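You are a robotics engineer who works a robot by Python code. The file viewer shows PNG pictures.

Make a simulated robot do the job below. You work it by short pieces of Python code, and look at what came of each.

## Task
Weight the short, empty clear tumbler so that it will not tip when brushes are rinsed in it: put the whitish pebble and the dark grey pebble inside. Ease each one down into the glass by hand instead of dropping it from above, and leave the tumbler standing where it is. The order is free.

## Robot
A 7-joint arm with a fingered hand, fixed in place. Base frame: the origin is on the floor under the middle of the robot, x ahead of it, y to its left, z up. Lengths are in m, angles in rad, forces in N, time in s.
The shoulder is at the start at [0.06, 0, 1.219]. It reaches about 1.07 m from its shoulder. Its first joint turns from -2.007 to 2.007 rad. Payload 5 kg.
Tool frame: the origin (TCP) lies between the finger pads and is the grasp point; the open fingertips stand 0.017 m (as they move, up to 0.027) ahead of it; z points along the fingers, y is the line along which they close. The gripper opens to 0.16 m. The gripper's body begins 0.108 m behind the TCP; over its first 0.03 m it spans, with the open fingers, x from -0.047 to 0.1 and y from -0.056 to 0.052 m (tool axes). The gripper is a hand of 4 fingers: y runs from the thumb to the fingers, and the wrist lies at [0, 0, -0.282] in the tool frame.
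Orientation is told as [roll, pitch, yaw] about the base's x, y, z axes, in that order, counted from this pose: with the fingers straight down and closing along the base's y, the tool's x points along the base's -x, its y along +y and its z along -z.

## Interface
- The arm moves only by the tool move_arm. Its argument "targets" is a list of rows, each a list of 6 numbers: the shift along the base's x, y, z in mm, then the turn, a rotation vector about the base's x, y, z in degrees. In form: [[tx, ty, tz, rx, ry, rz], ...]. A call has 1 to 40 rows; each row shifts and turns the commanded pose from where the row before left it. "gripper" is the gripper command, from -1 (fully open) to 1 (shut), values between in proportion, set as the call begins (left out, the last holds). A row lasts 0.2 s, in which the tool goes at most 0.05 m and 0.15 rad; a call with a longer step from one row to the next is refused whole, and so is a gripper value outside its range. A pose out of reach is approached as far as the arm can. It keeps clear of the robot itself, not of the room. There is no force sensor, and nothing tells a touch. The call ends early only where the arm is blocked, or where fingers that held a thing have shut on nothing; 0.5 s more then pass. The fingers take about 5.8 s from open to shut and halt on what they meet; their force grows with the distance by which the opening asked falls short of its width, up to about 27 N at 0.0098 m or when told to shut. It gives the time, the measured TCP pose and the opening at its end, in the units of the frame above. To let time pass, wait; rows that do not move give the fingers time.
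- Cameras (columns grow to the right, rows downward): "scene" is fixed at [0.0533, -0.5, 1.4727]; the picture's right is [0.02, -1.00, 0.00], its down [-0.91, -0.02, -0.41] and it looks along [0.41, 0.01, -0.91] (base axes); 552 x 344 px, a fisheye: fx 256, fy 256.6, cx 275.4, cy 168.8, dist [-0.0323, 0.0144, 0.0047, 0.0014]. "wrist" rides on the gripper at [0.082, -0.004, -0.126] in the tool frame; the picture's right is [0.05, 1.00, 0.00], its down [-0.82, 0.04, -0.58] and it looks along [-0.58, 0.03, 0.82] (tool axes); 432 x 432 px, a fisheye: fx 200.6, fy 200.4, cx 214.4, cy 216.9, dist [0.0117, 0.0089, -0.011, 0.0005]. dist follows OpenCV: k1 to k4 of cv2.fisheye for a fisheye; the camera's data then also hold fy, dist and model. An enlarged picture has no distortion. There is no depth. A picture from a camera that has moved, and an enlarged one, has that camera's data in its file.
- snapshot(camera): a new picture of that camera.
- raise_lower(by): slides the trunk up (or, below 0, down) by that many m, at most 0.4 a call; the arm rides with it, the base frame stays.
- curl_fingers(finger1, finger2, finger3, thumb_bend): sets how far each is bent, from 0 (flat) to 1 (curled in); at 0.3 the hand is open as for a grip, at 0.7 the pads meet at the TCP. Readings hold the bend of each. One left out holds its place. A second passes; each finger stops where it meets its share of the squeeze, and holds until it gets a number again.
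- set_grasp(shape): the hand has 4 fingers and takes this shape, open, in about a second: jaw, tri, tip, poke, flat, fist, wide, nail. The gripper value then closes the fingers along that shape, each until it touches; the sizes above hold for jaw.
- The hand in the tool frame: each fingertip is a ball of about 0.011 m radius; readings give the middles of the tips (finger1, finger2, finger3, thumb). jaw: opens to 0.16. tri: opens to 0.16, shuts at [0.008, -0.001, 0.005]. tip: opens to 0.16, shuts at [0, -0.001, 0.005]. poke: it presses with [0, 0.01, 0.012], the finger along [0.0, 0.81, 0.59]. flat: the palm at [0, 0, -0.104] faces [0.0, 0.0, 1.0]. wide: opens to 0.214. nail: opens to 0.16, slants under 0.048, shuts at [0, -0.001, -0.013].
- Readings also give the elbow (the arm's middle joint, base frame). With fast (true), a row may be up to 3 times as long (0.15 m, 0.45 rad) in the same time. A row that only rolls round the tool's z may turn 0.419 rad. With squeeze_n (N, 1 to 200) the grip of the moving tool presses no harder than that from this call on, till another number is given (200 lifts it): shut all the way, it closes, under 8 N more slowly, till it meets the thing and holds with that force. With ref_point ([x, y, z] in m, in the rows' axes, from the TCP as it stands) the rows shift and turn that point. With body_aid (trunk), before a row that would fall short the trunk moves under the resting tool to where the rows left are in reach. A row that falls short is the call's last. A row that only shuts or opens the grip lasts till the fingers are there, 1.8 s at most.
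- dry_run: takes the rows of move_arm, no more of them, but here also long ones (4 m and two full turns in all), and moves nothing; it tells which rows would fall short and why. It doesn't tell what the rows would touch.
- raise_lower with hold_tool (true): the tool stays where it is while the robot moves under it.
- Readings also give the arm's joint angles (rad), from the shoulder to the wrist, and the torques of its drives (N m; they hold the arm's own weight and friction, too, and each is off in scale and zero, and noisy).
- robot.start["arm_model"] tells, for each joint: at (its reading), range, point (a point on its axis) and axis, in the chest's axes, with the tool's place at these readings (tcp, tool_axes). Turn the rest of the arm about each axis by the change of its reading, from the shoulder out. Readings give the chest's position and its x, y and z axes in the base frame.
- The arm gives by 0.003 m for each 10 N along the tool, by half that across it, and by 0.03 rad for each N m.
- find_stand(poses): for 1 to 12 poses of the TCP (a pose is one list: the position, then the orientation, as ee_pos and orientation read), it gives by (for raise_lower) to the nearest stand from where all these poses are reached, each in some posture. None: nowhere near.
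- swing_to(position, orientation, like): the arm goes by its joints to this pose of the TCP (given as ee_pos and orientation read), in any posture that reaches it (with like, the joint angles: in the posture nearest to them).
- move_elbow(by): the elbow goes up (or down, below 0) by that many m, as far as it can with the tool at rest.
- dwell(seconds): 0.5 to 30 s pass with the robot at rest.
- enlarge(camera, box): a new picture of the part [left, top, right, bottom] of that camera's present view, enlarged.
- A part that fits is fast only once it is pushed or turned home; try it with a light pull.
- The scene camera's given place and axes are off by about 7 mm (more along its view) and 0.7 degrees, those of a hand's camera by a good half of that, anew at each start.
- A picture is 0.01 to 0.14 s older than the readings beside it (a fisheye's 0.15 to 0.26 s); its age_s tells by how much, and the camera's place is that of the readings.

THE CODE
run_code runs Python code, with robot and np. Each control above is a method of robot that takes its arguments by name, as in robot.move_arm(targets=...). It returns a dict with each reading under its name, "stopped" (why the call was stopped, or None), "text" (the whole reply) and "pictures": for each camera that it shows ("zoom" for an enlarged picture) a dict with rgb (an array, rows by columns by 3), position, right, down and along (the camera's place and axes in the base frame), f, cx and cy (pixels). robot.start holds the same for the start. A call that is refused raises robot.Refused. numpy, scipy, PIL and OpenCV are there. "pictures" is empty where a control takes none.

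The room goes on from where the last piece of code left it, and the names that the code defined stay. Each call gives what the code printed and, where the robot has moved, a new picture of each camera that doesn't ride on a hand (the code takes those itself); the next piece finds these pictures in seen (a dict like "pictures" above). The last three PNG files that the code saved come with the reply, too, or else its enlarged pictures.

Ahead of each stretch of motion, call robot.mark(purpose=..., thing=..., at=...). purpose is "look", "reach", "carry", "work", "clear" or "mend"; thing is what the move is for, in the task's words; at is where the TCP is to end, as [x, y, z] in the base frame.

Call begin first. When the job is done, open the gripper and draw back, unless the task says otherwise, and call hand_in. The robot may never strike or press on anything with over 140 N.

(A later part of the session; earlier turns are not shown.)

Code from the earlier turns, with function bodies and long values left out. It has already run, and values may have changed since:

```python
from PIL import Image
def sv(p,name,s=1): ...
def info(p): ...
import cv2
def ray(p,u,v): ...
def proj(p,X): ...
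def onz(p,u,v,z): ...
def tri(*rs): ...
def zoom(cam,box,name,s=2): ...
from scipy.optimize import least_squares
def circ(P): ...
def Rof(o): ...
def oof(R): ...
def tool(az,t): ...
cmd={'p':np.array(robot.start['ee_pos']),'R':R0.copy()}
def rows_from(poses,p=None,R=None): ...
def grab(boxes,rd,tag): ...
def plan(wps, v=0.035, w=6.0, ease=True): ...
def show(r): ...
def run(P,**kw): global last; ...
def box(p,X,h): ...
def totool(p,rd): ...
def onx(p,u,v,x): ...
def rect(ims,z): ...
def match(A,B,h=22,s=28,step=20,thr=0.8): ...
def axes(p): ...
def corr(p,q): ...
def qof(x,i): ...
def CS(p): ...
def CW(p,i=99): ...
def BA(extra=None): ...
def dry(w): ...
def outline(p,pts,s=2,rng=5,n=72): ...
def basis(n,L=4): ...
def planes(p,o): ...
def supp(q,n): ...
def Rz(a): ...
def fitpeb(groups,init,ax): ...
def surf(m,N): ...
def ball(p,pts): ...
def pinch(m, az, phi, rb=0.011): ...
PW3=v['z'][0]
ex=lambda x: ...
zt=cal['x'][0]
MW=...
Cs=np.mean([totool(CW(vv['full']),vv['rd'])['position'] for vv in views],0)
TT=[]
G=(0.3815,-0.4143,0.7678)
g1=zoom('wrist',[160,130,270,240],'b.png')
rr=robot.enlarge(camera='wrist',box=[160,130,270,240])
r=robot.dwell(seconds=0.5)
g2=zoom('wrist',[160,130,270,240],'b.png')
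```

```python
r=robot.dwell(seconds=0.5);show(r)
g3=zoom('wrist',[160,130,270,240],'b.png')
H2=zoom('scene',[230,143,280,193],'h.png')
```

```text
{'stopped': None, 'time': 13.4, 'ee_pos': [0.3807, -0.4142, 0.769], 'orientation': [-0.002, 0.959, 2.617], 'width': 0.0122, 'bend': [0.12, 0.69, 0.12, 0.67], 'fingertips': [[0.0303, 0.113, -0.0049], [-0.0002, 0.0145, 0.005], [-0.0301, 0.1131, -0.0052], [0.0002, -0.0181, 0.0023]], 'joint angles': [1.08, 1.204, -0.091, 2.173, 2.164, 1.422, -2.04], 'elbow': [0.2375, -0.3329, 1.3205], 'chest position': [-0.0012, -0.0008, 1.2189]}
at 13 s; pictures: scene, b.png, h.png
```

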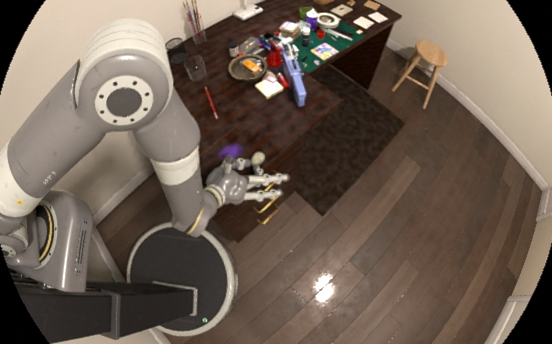

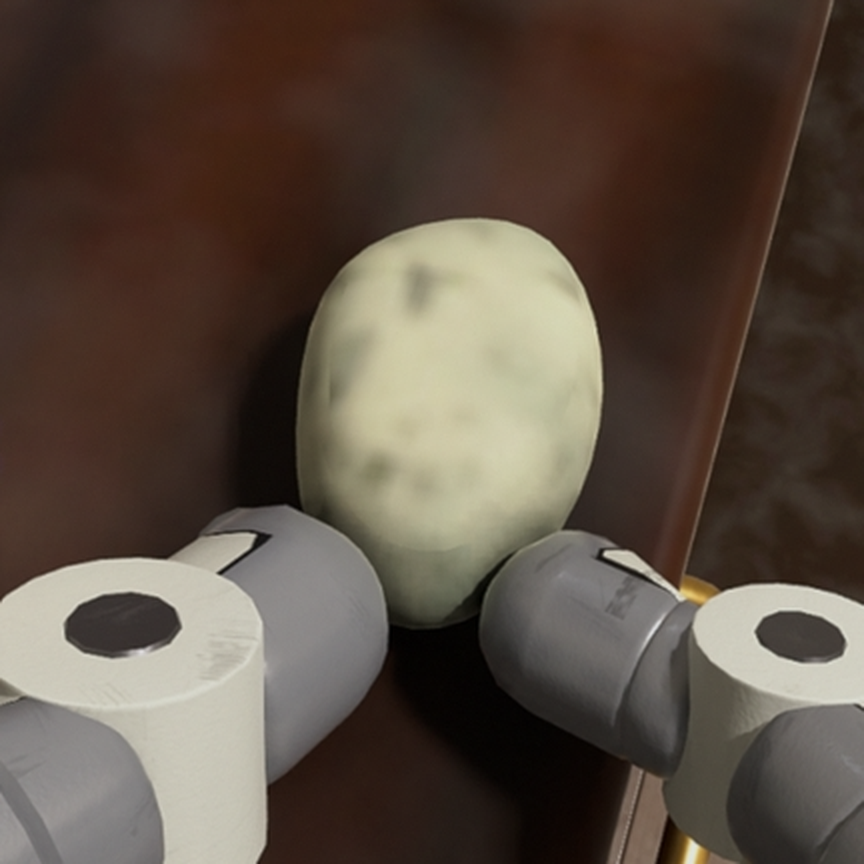

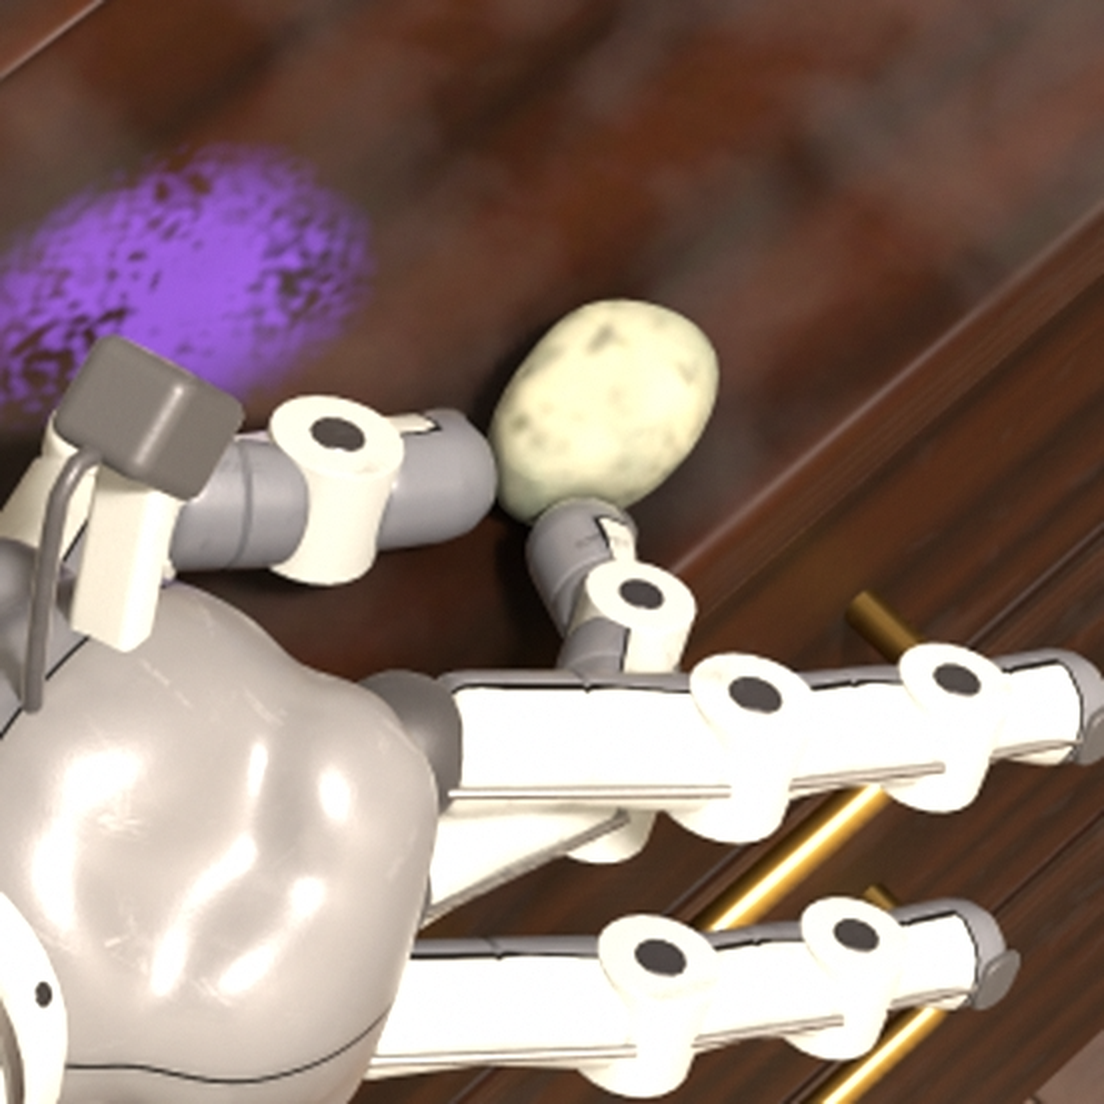

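```python
robot.mark(purpose='carry',thing='whitish pebble',at=[0.79,-0.158,0.85])
r=run(np.array([[G[0],G[1],G[2]+d,-30,55] for d in (0.003,0.007,0.011)]))
g4=zoom('wrist',[160,130,270,240],'b.png')
H3=zoom('scene',[230,143,280,193],'h.png')
```

```text
{'stopped': 'stopped in row 3: the held thing left the tool; the commanded pose is now the measured one', 'time': 14.6, 'ee_pos': [0.3798, -0.415, 0.7781], 'orientation': [-0.002, 0.959, 2.617], 'width': 0.0, 'bend': [0.02, 0.71, 0.02, 0.7], 'fingertips': [[0.0301, 0.1241, -0.015], [0.0008, 0.0086, 0.0069], [-0.0302, 0.124, -0.0149], [0.0, -0.0133, 0.004]], 'joint angles': [1.077, 1.175, -0.096, 2.196, 2.162, 1.417, -2.032], 'elbow': [0.2366, -0.3301, 1.3324], 'chest position': [-0.0011, -0.0007, 1.2189]}
err mm [-1.7 -0.7 -0.7] deg [0.0836 0.0133 0.0369]
at 15 s; pictures: scene, b.png, h.png
```

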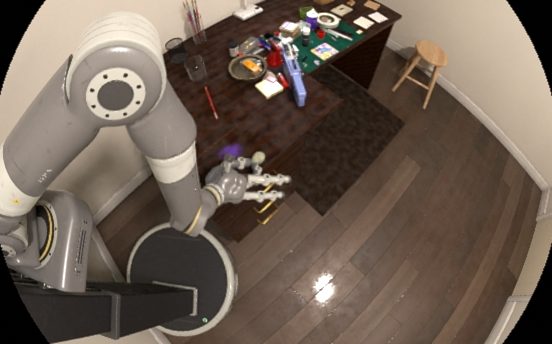

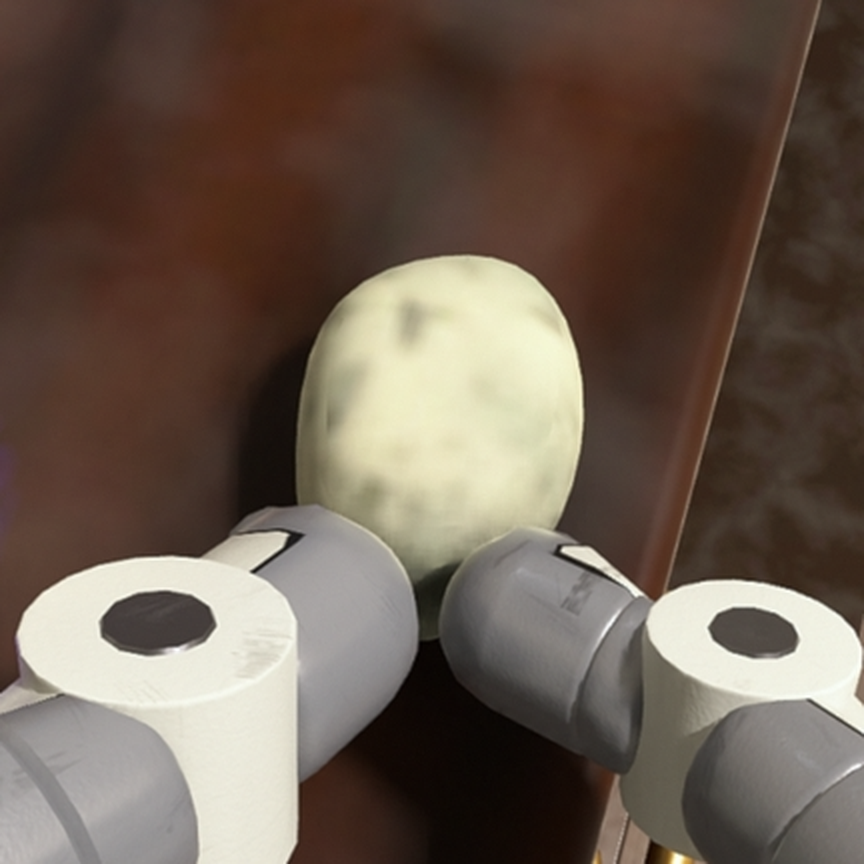

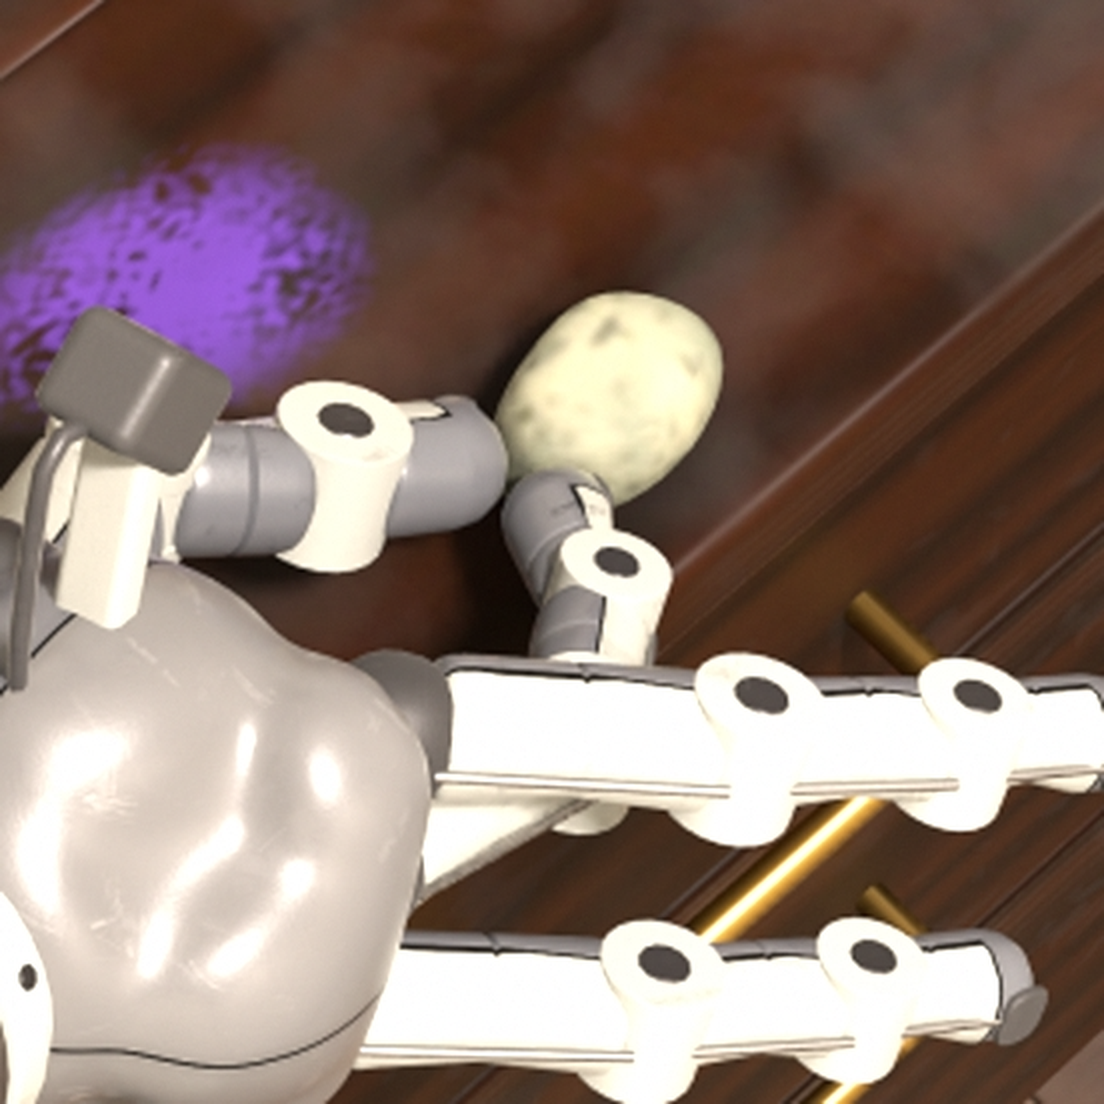

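```python
cmd['p']=np.array(r['ee_pos']);cmd['R']=tool(-30,55)
c3=CW(PW3,3);midc=axes(c3).T@(np.mean(TT,0)-c3['position'])
def midw(p): c=CW(p);return c['position']+axes(c)@midc
print('contact',midw(PW3),'g1',midw(g1),'g3',midw(g3),'now',midw(g4))
def arcplanes(p,pts):
    from scipy.interpolate import CubicSpline
    pts=np.array(pts,float)/2-.25;s=np.r_[0,np.cumsum(np.linalg.norm(np.diff(pts,axis=0),axis=1))];sp=CubicSpline(s,pts)
    ss=np.linspace(0,s[-1],40);D=np.array([ray(p,*q)[1] for q in sp(ss)]);D2=np.array([ray(p,*q)[1] for q in sp(ss+0.1)])
    N=np.cross(D,D2);N/=np.linalg.norm(N,axis=1)[:,None];N*=-np.sign(N@D.mean(0))[:,None];return N,N@p['position']
def refit(m,Pl):
    def f(x): return np.concatenate([supp(m['q'],N@Rz(x[2]))+N@np.r_[x[:2],m['c'][2]]-h for N,h in Pl])*1000
    s=least_squares(f,[*m['c'][:2],m['yaw']]);print(s.x,np.sqrt(np.mean(s.fun**2)));return dict(m,c=np.r_[s.x[:2],m['c'][2]],yaw=s.x[2])
MW2=refit(MW,[arcplanes(CW(g4),[(298,500),(298,420),(312,348),(345,298),(405,265),(470,255),(525,272),(565,330),(583,410),(575,480),(555,525)])])
for phi in (15,18,20,22):
    for az in (-33,-31):
        B,a2=pinch(MW2,az,phi,0.011);print(phi,az,round(a2,1),B.mean(0),np.linalg.norm(B[1]-B[0]),(B.mean(0)-midw(g4))*1000)
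```

```text
contact [ 0.3873 -0.416   0.763 ] g1 [ 0.3844 -0.4149  0.7648] g3 [ 0.3843 -0.4151  0.7649] now [ 0.3842 -0.4144  0.7751]
[ 0.4096 -0.4298 -0.6348] 0.326355699974525
15 -33 -31.7 [ 0.4001 -0.4238  0.7619] 0.054825010989227846 [ 15.8626  -9.391  -13.128 ]
15 -31 -28.1 [ 0.3998 -0.4242  0.762 ] 0.05492394124306923 [ 15.5766  -9.7531 -13.1049]
18 -33 -31.4 [ 0.3979 -0.4225  0.7619] 0.053341589002205925 [ 13.7379  -8.0462 -13.1327]
18 -31 -27.9 [ 0.3976 -0.4229  0.762 ] 0.053442535430917516 [ 13.4134  -8.4713 -13.1131]
20 -33 -31.2 [ 0.3966 -0.4216  0.7619] 0.052236068526685824 [ 12.3733  -7.1875 -13.1367]
20 -31 -27.8 [ 0.3962 -0.4221  0.762 ] 0.05233880672686308 [ 12.0275  -7.6509 -13.1196]
22 -33 -31.1 [ 0.3953 -0.4208  0.7619] 0.05104747470104731 [ 11.0555  -6.3618 -13.1415]
22 -31 -27.6 [ 0.3949 -0.4213  0.7619] 0.05115257058554003 [ 10.692   -6.8602 -13.1269]
at 15 s; pictures: none, as the robot has not moved
```

```python
p0=cmd['p'].copy();G=p0+np.array([0.0123,-0.0073,-0.0116])
robot.mark(purpose='mend',thing='whitish pebble',at=G.tolist())
r=run(np.array([[*(p0+(G-p0)*s),-30,55] for s in (0,0.05,0.15,0.35,0.6,0.85,1)]),gripper=0.48)
g5=zoom('wrist',[160,130,270,240],'a.png');print(midw(g5),r['joint torques'])
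```

```text
{'stopped': None, 'time': 17.0, 'ee_pos': [0.3923, -0.4218, 0.7681], 'orientation': [-0.004, 0.959, 2.615], 'width': 0.0406, 'bend': [0.02, 0.6, 0.02, 0.6], 'fingertips': [[0.0301, 0.1241, -0.015], [0.0006, 0.0314, 0.0075], [-0.0302, 0.124, -0.0149], [-0.0002, -0.0339, 0.0043]], 'joint angles': [1.061, 1.203, -0.089, 2.145, 2.187, 1.393, -2.009], 'elbow': [0.2374, -0.3309, 1.3199], 'chest position': [-0.0012, -0.0009, 1.2189]}
err mm [0.2 0.5 1.6] deg [ 0.1406 -0.0198  0.0161]
[ 0.396  -0.4224  0.7642] [-3.53, -17.66, -1.14, -3.21, 0.02, 1.21, -0.13]
at 17 s; pictures: scene, a.png
```

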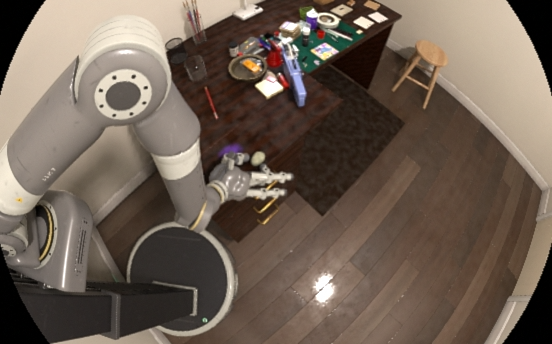

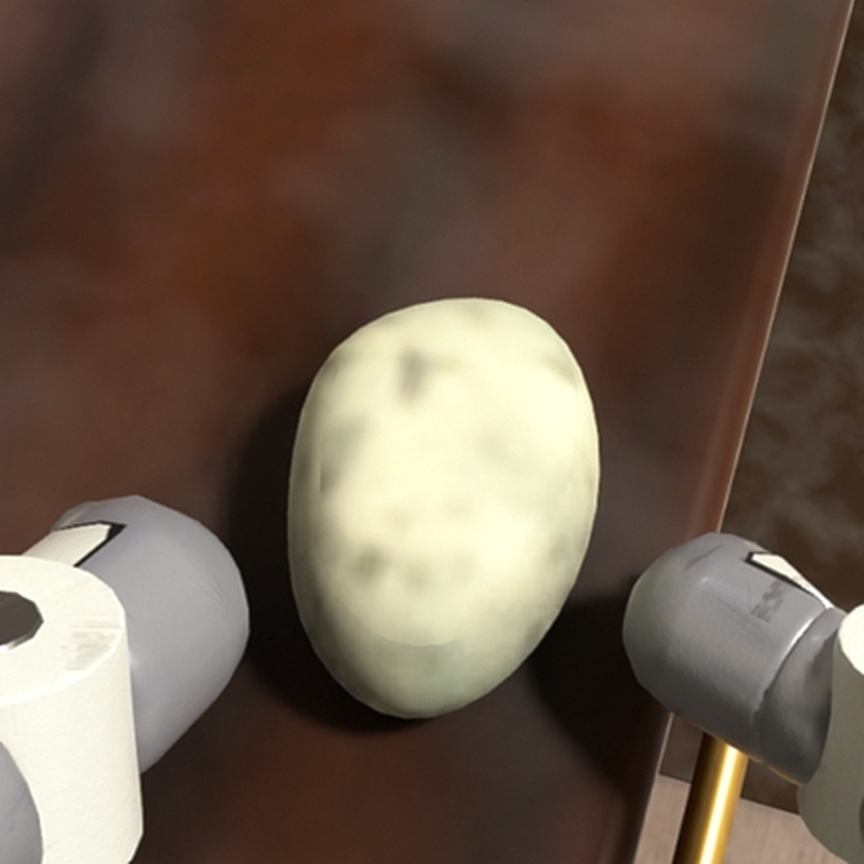

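```python
r=run(np.array([[*G,-30,55]]*3),gripper=1,squeeze_n=5)
g6=zoom('wrist',[160,130,270,240],'a.png')
r=robot.dwell(seconds=0.5);show(r)
g7=zoom('wrist',[160,130,270,240],'b.png')
```

```text
{'stopped': None, 'time': 18.7, 'ee_pos': [0.3922, -0.4215, 0.7679], 'orientation': [-0.002, 0.959, 2.617], 'width': 0.0238, 'bend': [0.18, 0.65, 0.18, 0.64], 'fingertips': [[0.0293, 0.1058, -0.0012], [-0.0007, 0.0195, 0.0063], [-0.0301, 0.1061, -0.0007], [-0.0002, -0.0241, 0.0037]], 'joint angles': [1.061, 1.204, -0.089, 2.145, 2.189, 1.393, -2.011], 'elbow': [0.2374, -0.3309, 1.3199], 'chest position': [-0.0012, -0.0008, 1.2189]}
err mm [0.1 0.8 1.4] deg [0.0836 0.0133 0.0369]
{'stopped': None, 'time': 19.2, 'ee_pos': [0.3922, -0.4216, 0.7679], 'orientation': [-0.002, 0.959, 2.617], 'width': 0.0237, 'bend': [0.22, 0.65, 0.22, 0.64], 'fingertips': [[0.0304, 0.1003, 0.0026], [-0.0007, 0.0195, 0.0063], [-0.0302, 0.0998, 0.0016], [-0.0002, -0.0241, 0.0037]], 'joint angles': [1.061, 1.204, -0.089, 2.145, 2.189, 1.393, -2.011], 'elbow': [0.2374, -0.3309, 1.3199], 'chest position': [-0.0012, -0.0008, 1.2189]}
at 19 s; pictures: scene, a.png, b.png
```

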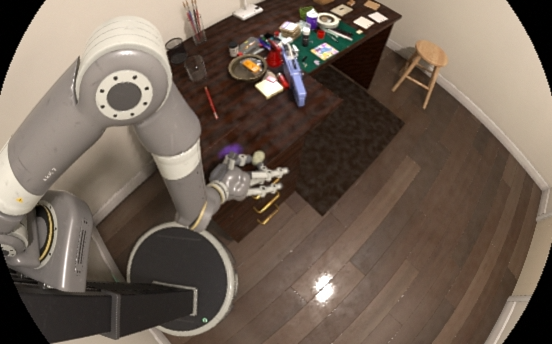

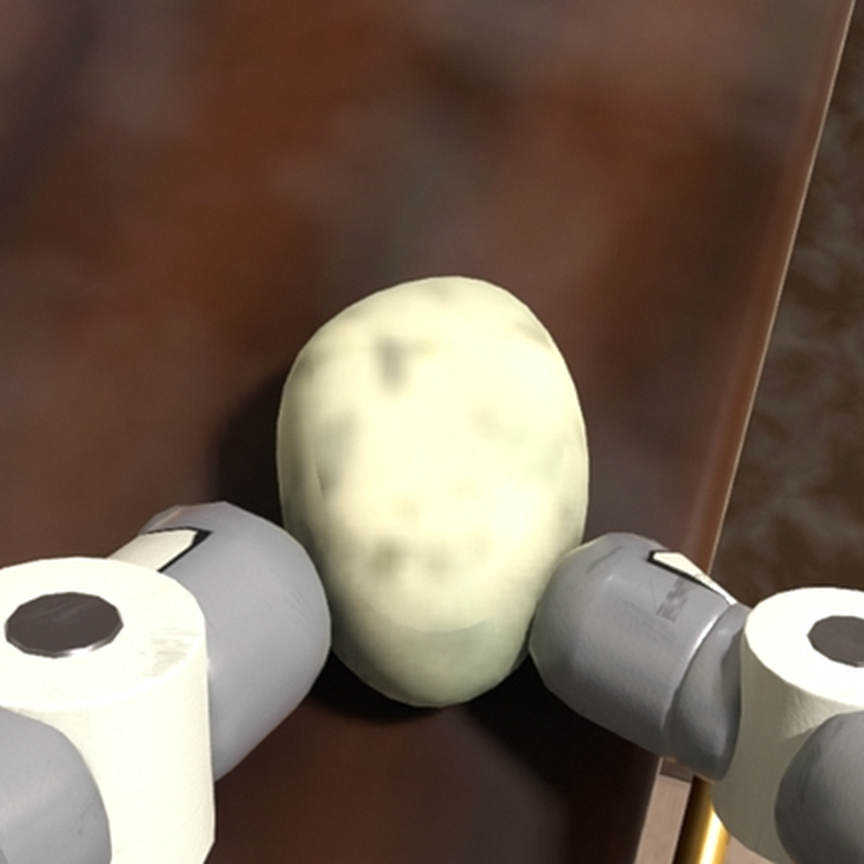

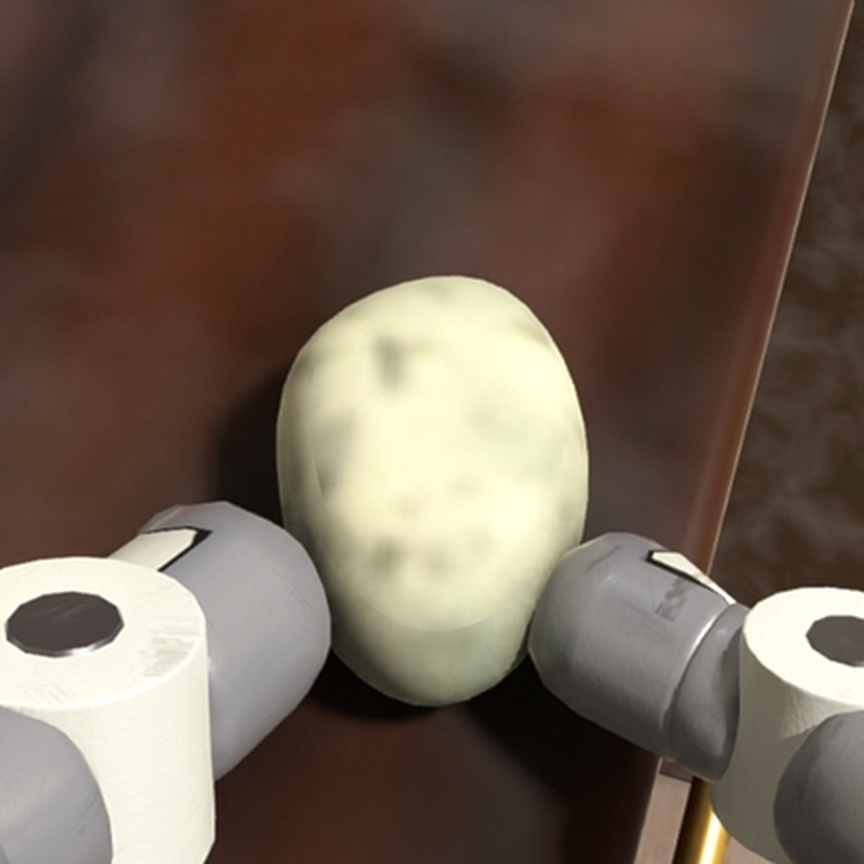

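```python
def shift(a,b,bx=(135,130,300,245)):
    f=lambda p:cv2.GaussianBlur(p['rgb'][bx[1]:bx[3],bx[0]:bx[2],1].astype(np.float32),(0,0),1)
    w=cv2.findTransformECC(f(a),f(b),np.eye(2,3,dtype=np.float32),cv2.MOTION_TRANSLATION)[1];return w[:,2]/a['f']*163
print('creep mm',shift(g6,g7))
robot.mark(purpose='carry',thing='whitish pebble',at=[0.79,-0.158,0.85])
r=run(np.array([[G[0]+e,G[1]+e,G[2]+d,-30,55] for d,e in ((0.003,0),(0.009,0.002),(0.015,0.005))]))
g8=zoom('wrist',[160,130,270,240],'b.png');print('creep mm',shift(g7,g8))
H3=zoom('scene',[230,135,280,185],'h.png')
```

```text
creep mm [-0.0321 -0.0556]
{'stopped': 'stopped in row 3: the held thing left the tool; the commanded pose is now the measured one', 'time': 20.4, 'ee_pos': [0.3973, -0.4173, 0.7815], 'orientation': [-0.002, 0.959, 2.615], 'width': 0.0091, 'bend': [0.02, 0.68, 0.02, 0.67], 'fingertips': [[0.0305, 0.1247, -0.0143], [-0.0002, 0.0145, 0.0066], [-0.0297, 0.1244, -0.0142], [-0.0002, -0.0175, 0.0045]], 'joint angles': [1.044, 1.164, -0.087, 2.182, 2.204, 1.388, -2.005], 'elbow': [0.2441, -0.3223, 1.3369], 'chest position': [-0.0012, -0.0007, 1.2189]}
err mm [ 0.2 -0.   0. ] deg [ 0.0837  0.0132 -0.0777]
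creep mm [4.0396 2.4602]
at 21 s; pictures: scene, b.png, h.png
```

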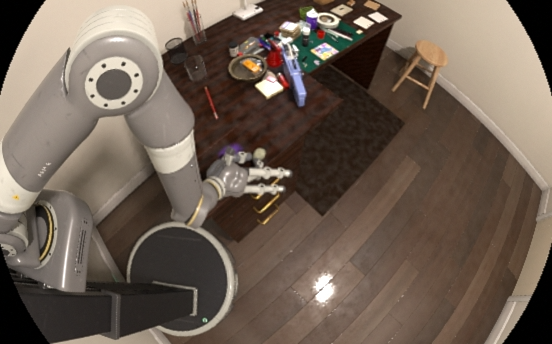

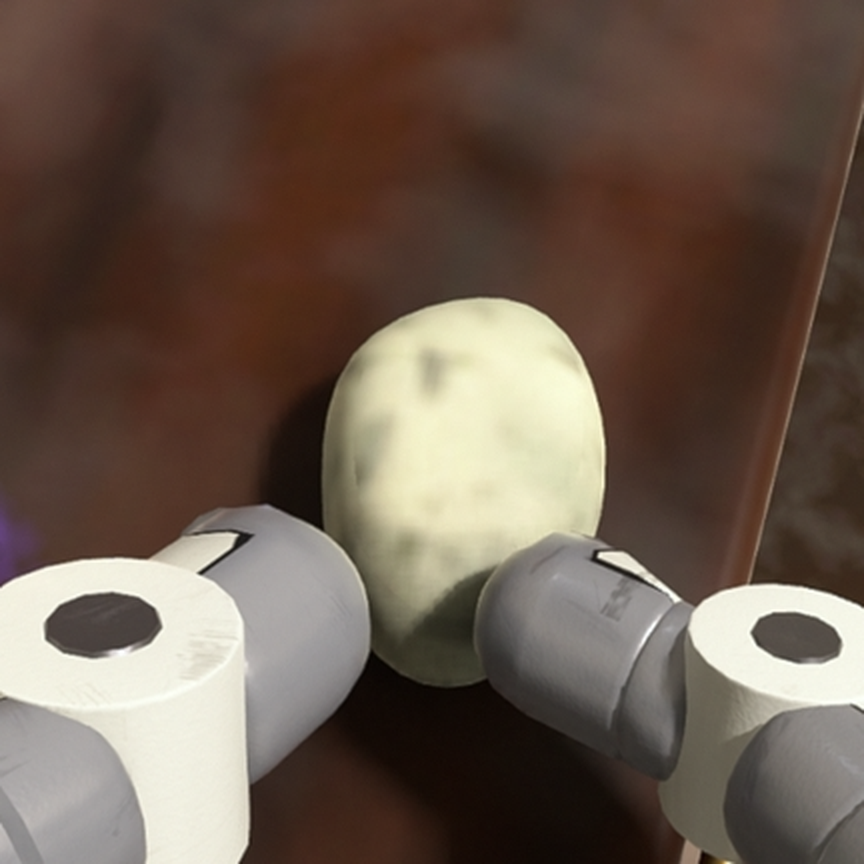

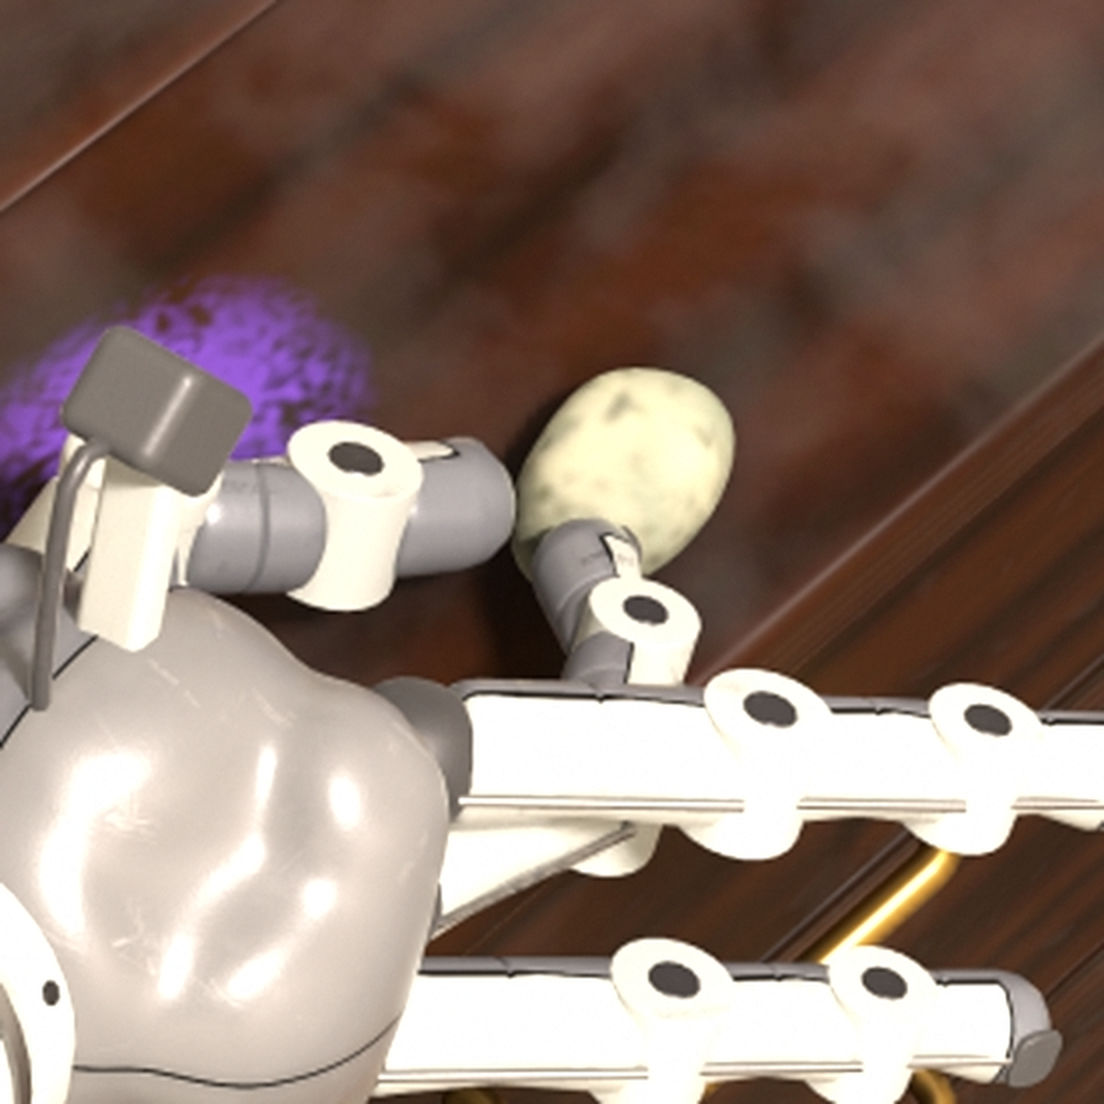

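```python
cmd['p']=np.array(r['ee_pos']);cmd['R']=tool(-30,55)
def local(ps,pw,c=(0.43,-0.39),hw=0.07):
    # residual shift on the desk plane between two corrected pictures
    xs=np.arange(c[0]-hw,c[0]+hw,0.00025);ys=np.arange(c[1]-hw,c[1]+hw,0.00025);XX,YY=np.meshgrid(xs,ys,indexing='ij')
    P=np.c_[XX.ravel(),YY.ravel(),np.full(XX.size,zt)];o=[]
    for p in (ps,pw):
        uv=proj(p,P).astype(np.float32);o.append(cv2.remap(p['rgb'],uv[:,0].reshape(XX.shape),uv[:,1].reshape(XX.shape),cv2.INTER_LINEAR))
    return o
ps,pw=CS(H2),CW(g3)
M=match(rect([pw],zt),rect([ps],zt),h=9,s=4,step=5,thr=0.85);dd=np.median(M[:,2:]-M[:,:2],0);print(len(M),dd,np.std(M[:,2:]-M[:,:2],0))
ps=dict(ps,position=ps['position']-np.r_[dd,0])
R2=lambda p,u,v:ray(p,u/2-.25,v/2-.25)
print('zt',zt)
print('thumb cap',tri(R2(ps,338,433),R2(pw,122,623)),'finger cap',tri(R2(ps,641,594),R2(pw,801,635)))
print('thumb notch',tri(R2(ps,441,428),R2(pw,272,533)),'finger notch',tri(R2(ps,595,517),R2(pw,597,558)))
print('spot',tri(R2(ps,603,337),R2(pw,420,285)),tri(R2(ps,523,430),R2(pw,377,468)))
for n,a,b in (('thumb',[(465,415),(487,438),(497,475),(492,505),(470,530),(435,542)],[(290,506),(345,537),(378,578),(389,630),(380,672),(350,712)]),
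              ('finger',[(530,572),(527,545),(535,520),(555,504),(585,497),(615,503)],[(572,531),(520,552),(490,588),(479,632),(495,672),(525,703)])):
    (d1,a1),(d2,a2)=ball(ps,a),ball(pw,b);X,e=tri((ps['position'],d1),(pw['position'],d2));print(n,X,e,np.linalg.norm(X-ps['position'])*np.sin(a1),np.linalg.norm(X-pw['position'])*np.sin(a2))
Image.fromarray(np.hstack([o[::-1,::-1] for o in local(ps,pw,(0.42,-0.41))])).save('r.png')
print(surf(MW,np.array([[0,0,1.]])))
```

```text
60 [ 0.0007 -0.0005] [0.0011 0.0007]
zt 0.7509388327820058
thumb cap (array([ 0.3891, -0.3843,  0.789 ]), [0.0001, 0.0001]) finger cap (array([ 0.3598, -0.4423,  0.7841]), [0.0001, 0.0001])
thumb notch (array([ 0.3954, -0.4022,  0.7792]), [0.0, 0.0]) finger notch (array([ 0.3791, -0.432 ,  0.7752]), [0.0001, 0.0001])
spot (array([ 0.4178, -0.4315,  0.7747]), [0.0, 0.0]) (array([ 0.3997, -0.4169,  0.772 ]), [0.0008, 0.0008])
thumb [ 0.3914 -0.3989  0.7668] [0.0001, 0.0001] 0.013165590403148292 0.013087121437410216
finger [ 0.3766 -0.4294  0.7645] [0.0001, 0.0001] 0.011040432866416554 0.010324747192617265
[[ 0.4084 -0.4311  0.7748]]
at 21 s; pictures: r.png
```

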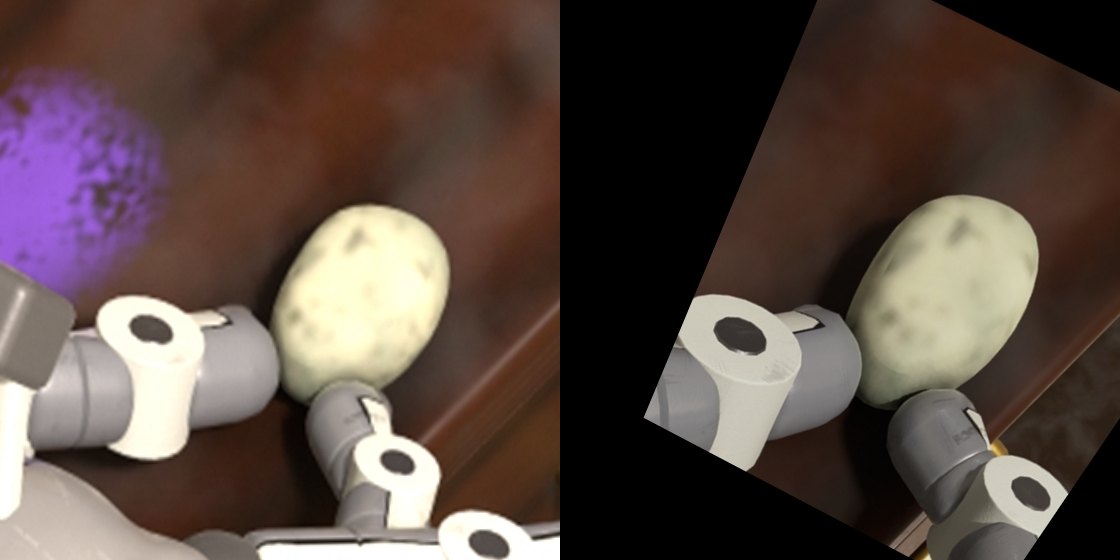

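```python
MW3=refit(MW,[arcplanes(CW(g8),[(324,525),(324,450),(336,385),(368,338),(425,307),(490,297),(545,313),(585,368),(606,450),(603,505),(597,535)]),arcplanes(CW(g8),[(374,655),(405,678),(445,687),(484,682)])][:1])
def tt(p): q=totool(CW(p),dict(ee_pos=[0.3922,-0.4216,0.7679],orientation=[-0.002,0.959,2.617]));q['position']=Cs;return q
q=tt(g7);print('caps',onx(q,63/2,623/2,0.0155),onx(q,850/2,640/2,0.013),'tips',onx(q,218/2,617/2,0),onx(q,620/2,624/2,0))
Rg=Rof([-0.002,0.959,2.617]);print([Rg.T@(np.array(x)-[0.3807,-0.4142,0.769]) for x in([0.3891,-0.3843,0.789],[0.3914,-0.3989,0.7668],[0.3598,-0.4423,0.7841],[0.3766,-0.4294,0.7645])])
def ring(m,zb,rb):
    out=[]
    for a in np.radians(np.arange(0,360,1.)):
        e=np.radians(np.linspace(-30,40,36));N=np.c_[np.cos(a)*np.cos(e),np.sin(a)*np.cos(e),np.sin(e)];B=surf(m,N)+rb*N
        out.append([np.interp(zb,B[:,2],c) for c in np.c_[B,N].T])
    return np.array(out)
def table(m,azs,thumb_left=True):
    T=ring(m,zt+0.0137,0.011);F=ring(m,zt+0.0122,0.009)
    D=F[None,:,:3]-T[:,None,:3];L=np.linalg.norm(D,axis=2);U=D/L[...,None]
    aT=np.degrees(np.arccos(np.clip(-(U*T[:,None,3:]).sum(2),-1,1)));aF=np.degrees(np.arccos(np.clip((U*F[None,:,3:]).sum(2),-1,1)))
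    az=(np.degrees(np.arctan2(U[...,1],U[...,0]))+90+180)%360-180;mid=(F[None,:,:3]+T[:,None,:3])/2
    off=((m['c']-mid)[...,:2]*np.stack([np.cos(np.radians(az)),np.sin(np.radians(az))],-1)).sum(2)
    for sg in (1,-1):
        for lim in (8,10,12,14,16,18,20,24,28):
            ok=(np.maximum(aT,aF)<lim)&(az>azs[0])&(az<azs[1])
            if not ok.any(): continue
            k=np.unravel_index(np.where(ok,sg*off,-1).argmax(),ok.shape)
            print(sg,lim,'az',az[k].round(1),'off',(off[k]*1000).round(1),'sep',(L[k]*1000).round(1),'mid',mid[k],'elev',np.degrees(np.arcsin([T[k[0],5],F[k[1],5]])).round(1))
table(MW3,(-60,-10))
```

```text
[ 0.4219 -0.4326 -0.5436] 0.1586694215467531
caps [ 0.0155 -0.0355 -0.0206] [ 0.013   0.0381 -0.0138] tips [ 0.     -0.0252  0.0056] [0.     0.0199 0.0078]
[array([ 0.0119, -0.0301, -0.0177]), array([-0.0009, -0.0186,  0.0026]), array([ 0.0101,  0.0348, -0.012 ]), array([-0.0013,  0.0152,  0.0059])]
1 8 az -29.8 off 3.6 sep 55.6 mid [ 0.4192 -0.4301  0.7639] elev [5.1 2.2]
1 10 az -29.6 off 5.3 sep 55.1 mid [ 0.4177 -0.4293  0.7639] elev [5.  2.3]
1 12 az -30.3 off 7.5 sep 54.4 mid [ 0.4158 -0.4281  0.7639] elev [5.  2.4]
1 14 az -30.1 off 9.2 sep 53.6 mid [ 0.4143 -0.4273  0.7639] elev [4.9 2.5]
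1 16 az -29.8 off 10.9 sep 52.8 mid [ 0.4129 -0.4265  0.7639] elev [4.9 2.6]
1 18 az -29.5 off 12.5 sep 51.8 mid [ 0.4114 -0.4257  0.7639] elev [4.9 2.6]
1 20 az -31.0 off 14.1 sep 50.9 mid [ 0.4102 -0.4247  0.7639] elev [4.9 2.7]
1 24 az -32.8 off 17.4 sep 48.3 mid [ 0.4076 -0.4228  0.7639] elev [4.9 2.9]
1 28 az -33.6 off 20.0 sep 45.8 mid [ 0.4055 -0.4212  0.7639] elev [5.  3.1]
-1 8 az -29.2 off -8.1 sep 55.5 mid [ 0.4294 -0.4358  0.7639] elev [5.7 1.8]
-1 10 az -29.1 off -9.7 sep 55.0 mid [ 0.4308 -0.4366  0.7639] elev [5.8 1.7]
-1 12 az -29.1 off -11.3 sep 54.5 mid [ 0.4322 -0.4373  0.7639] elev [6.  1.7]
-1 14 az -29.0 off -12.7 sep 53.9 mid [ 0.4335 -0.438   0.7639] elev [6.1 1.6]
-1 16 az -28.8 off -14.2 sep 53.2 mid [ 0.4347 -0.4387  0.7639] elev [6.3 1.6]
-1 18 az -28.7 off -15.5 sep 52.4 mid [ 0.4359 -0.4394  0.7639] elev [6.4 1.5]
-1 20 az -29.9 off -16.7 sep 51.6 mid [ 0.4369 -0.4401  0.7639] elev [6.6 1.5]
-1 24 az -32.6 off -19.1 sep 49.7 mid [ 0.4388 -0.4418  0.7639] elev [7.2 1.5]
-1 28 az -27.4 off -20.9 sep 48.1 mid [ 0.4408 -0.4418  0.7639] elev [7.1 1.3]
at 21 s; pictures: none, as the robot has not moved
```

```python
p0=cmd['p'].copy();G=p0+np.array([0.4139,-0.4270,0.7633])-midw(g8);print(G-p0)
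robot.mark(purpose='mend',thing='whitish pebble',at=G.tolist())
r=run(np.array([[*(p0+(G-p0)*s),-30,55] for s in (0,0.04,0.14,0.34,0.6,0.85,1)]),gripper=0.43)
g9=zoom('wrist',[160,130,270,240],'a.png');print(midw(g9),r['joint torques'])
```

```text
[ 0.0122 -0.0111 -0.0151]
{'stopped': None, 'time': 22.9, 'ee_pos': [0.4106, -0.429, 0.7676], 'orientation': [-0.004, 0.959, 2.617], 'width': 0.0464, 'bend': [0.01, 0.59, 0.01, 0.58], 'fingertips': [[0.0305, 0.1247, -0.0143], [0.0001, 0.034, 0.006], [-0.0297, 0.1244, -0.0142], [0.0004, -0.0362, 0.0044]], 'joint angles': [1.031, 1.199, -0.082, 2.115, 2.224, 1.354, -1.976], 'elbow': [0.2502, -0.3236, 1.3256], 'chest position': [-0.0011, -0.0008, 1.2189]}
err mm [ 1.0658 -0.6485  1.2074] deg [ 0.1406 -0.0196  0.1307]
[ 0.414  -0.4283  0.7646] [-2.87, -19.0, -1.16, -3.64, 0.03, 1.31, 0.0]
at 23 s; pictures: scene, a.png
```

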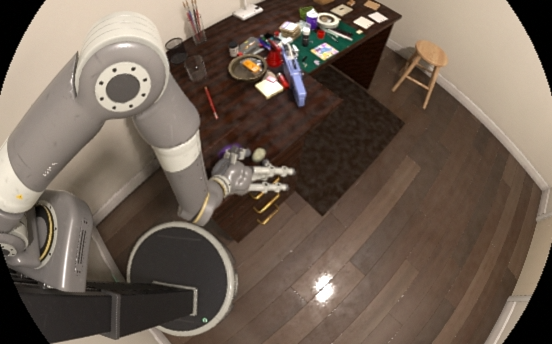

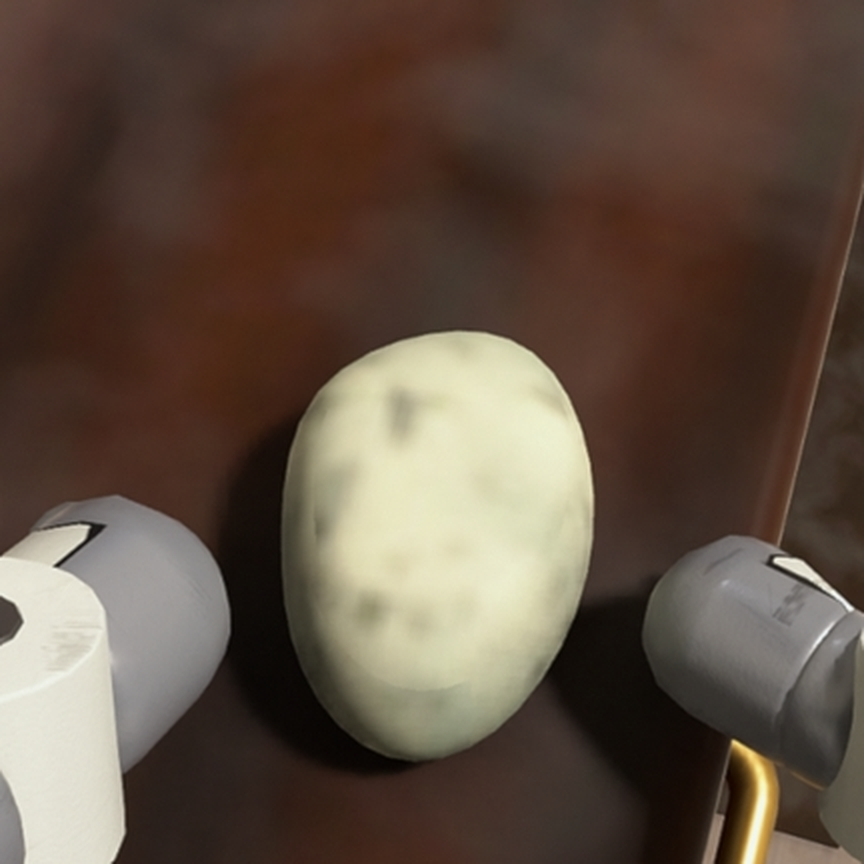

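```python
G=G+np.array([0,0,-0.0007])
r=run(np.array([[*G,-30,55]]*4),gripper=1,squeeze_n=12)
g6=zoom('wrist',[160,130,270,240],'a.png')
r=robot.dwell(seconds=0.5);show(r);print(r['joint torques'])
g7=zoom('wrist',[160,130,270,240],'b.png');print(shift(g6,g7,(135,155,305,250)))
```

```text
{'stopped': None, 'time': 25.0, 'ee_pos': [0.4083, -0.4275, 0.7667], 'orientation': [-0.004, 0.959, 2.615], 'width': 0.0296, 'bend': [0.22, 0.63, 0.21, 0.62], 'fingertips': [[0.03, 0.0999, 0.0016], [0.0, 0.0243, 0.0059], [-0.0298, 0.1015, 0.0021], [-0.0001, -0.0268, 0.0043]], 'joint angles': [1.031, 1.203, -0.082, 2.114, 2.224, 1.356, -1.976], 'elbow': [0.2496, -0.3225, 1.3191], 'chest position': [-0.0012, -0.0007, 1.2189]}
err mm [-1.2342  0.8515  1.0074] deg [ 0.1406 -0.0198  0.0161]
{'stopped': None, 'time': 25.5, 'ee_pos': [0.4083, -0.4275, 0.7667], 'orientation': [-0.004, 0.959, 2.615], 'width': 0.0296, 'bend': [0.24, 0.63, 0.24, 0.62], 'fingertips': [[0.0304, 0.0984, 0.0037], [0.0, 0.0243, 0.0059], [-0.0302, 0.0989, 0.0032], [-0.0001, -0.0268, 0.0043]], 'joint angles': [1.031, 1.201, -0.082, 2.114, 2.224, 1.354, -1.976], 'elbow': [0.2496, -0.3225, 1.3191], 'chest position': [-0.0012, -0.0007, 1.2189]}
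[-3.18, -18.68, -1.76, -2.88, -0.19, 1.28, -0.1]
[-0.1591 -0.0073]
at 26 s; pictures: scene, a.png, b.png
```

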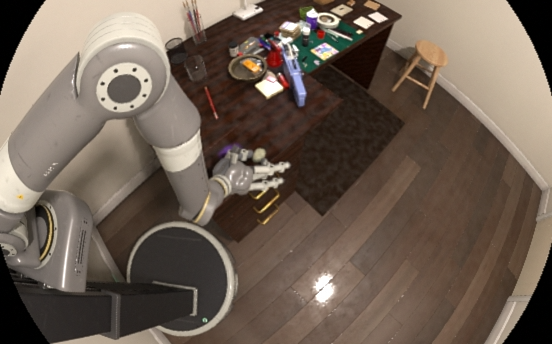

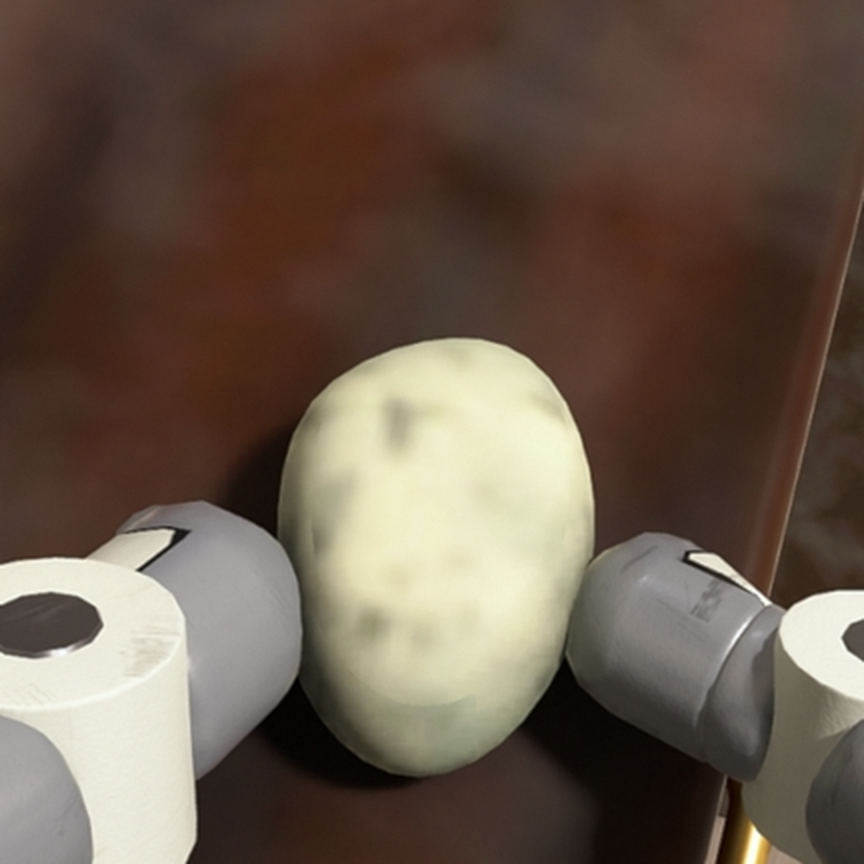

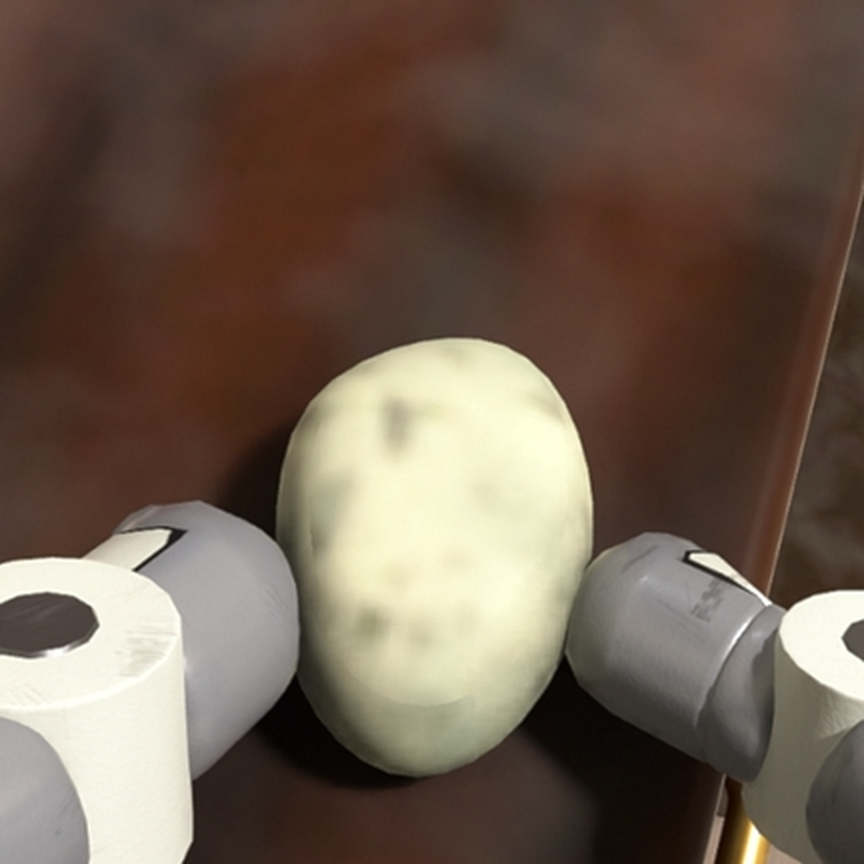

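```python
robot.mark(purpose='carry',thing='whitish pebble',at=[0.79,-0.158,0.85])
r=run(np.array([[G[0]+e,G[1]+e,G[2]+d,-30,55] for d,e in ((0.003,0),(0.009,0.001),(0.017,0.004),(0.024,0.008))]))
g8=zoom('wrist',[160,130,270,240],'b.png');print('creep mm',shift(g7,g8,(135,155,305,250)))
H3=zoom('scene',[230,125,280,175],'h.png')
Z7=zoom('scene',[170,42,222,94],'z.png')
```

```text
{'stopped': None, 'time': 26.8, 'ee_pos': [0.4174, -0.418, 0.791], 'orientation': [-0.003, 0.958, 2.616], 'width': 0.0301, 'bend': [0.26, 0.64, 0.26, 0.62], 'fingertips': [[0.0295, 0.0947, 0.0046], [0.0, 0.0243, 0.0059], [-0.0297, 0.0958, 0.004], [-0.0001, -0.0268, 0.0043]], 'joint angles': [1.005, 1.134, -0.079, 2.173, 2.253, 1.342, -1.969], 'elbow': [0.2582, -0.3142, 1.349], 'chest position': [-0.0012, -0.0008, 1.2189]}
err mm [-0.1342  2.3515  1.3074] deg [0.1409 0.0463 0.0265]
creep mm [-0.1608  0.5594]
at 27 s; pictures: scene, b.png, h.png, z.png
```

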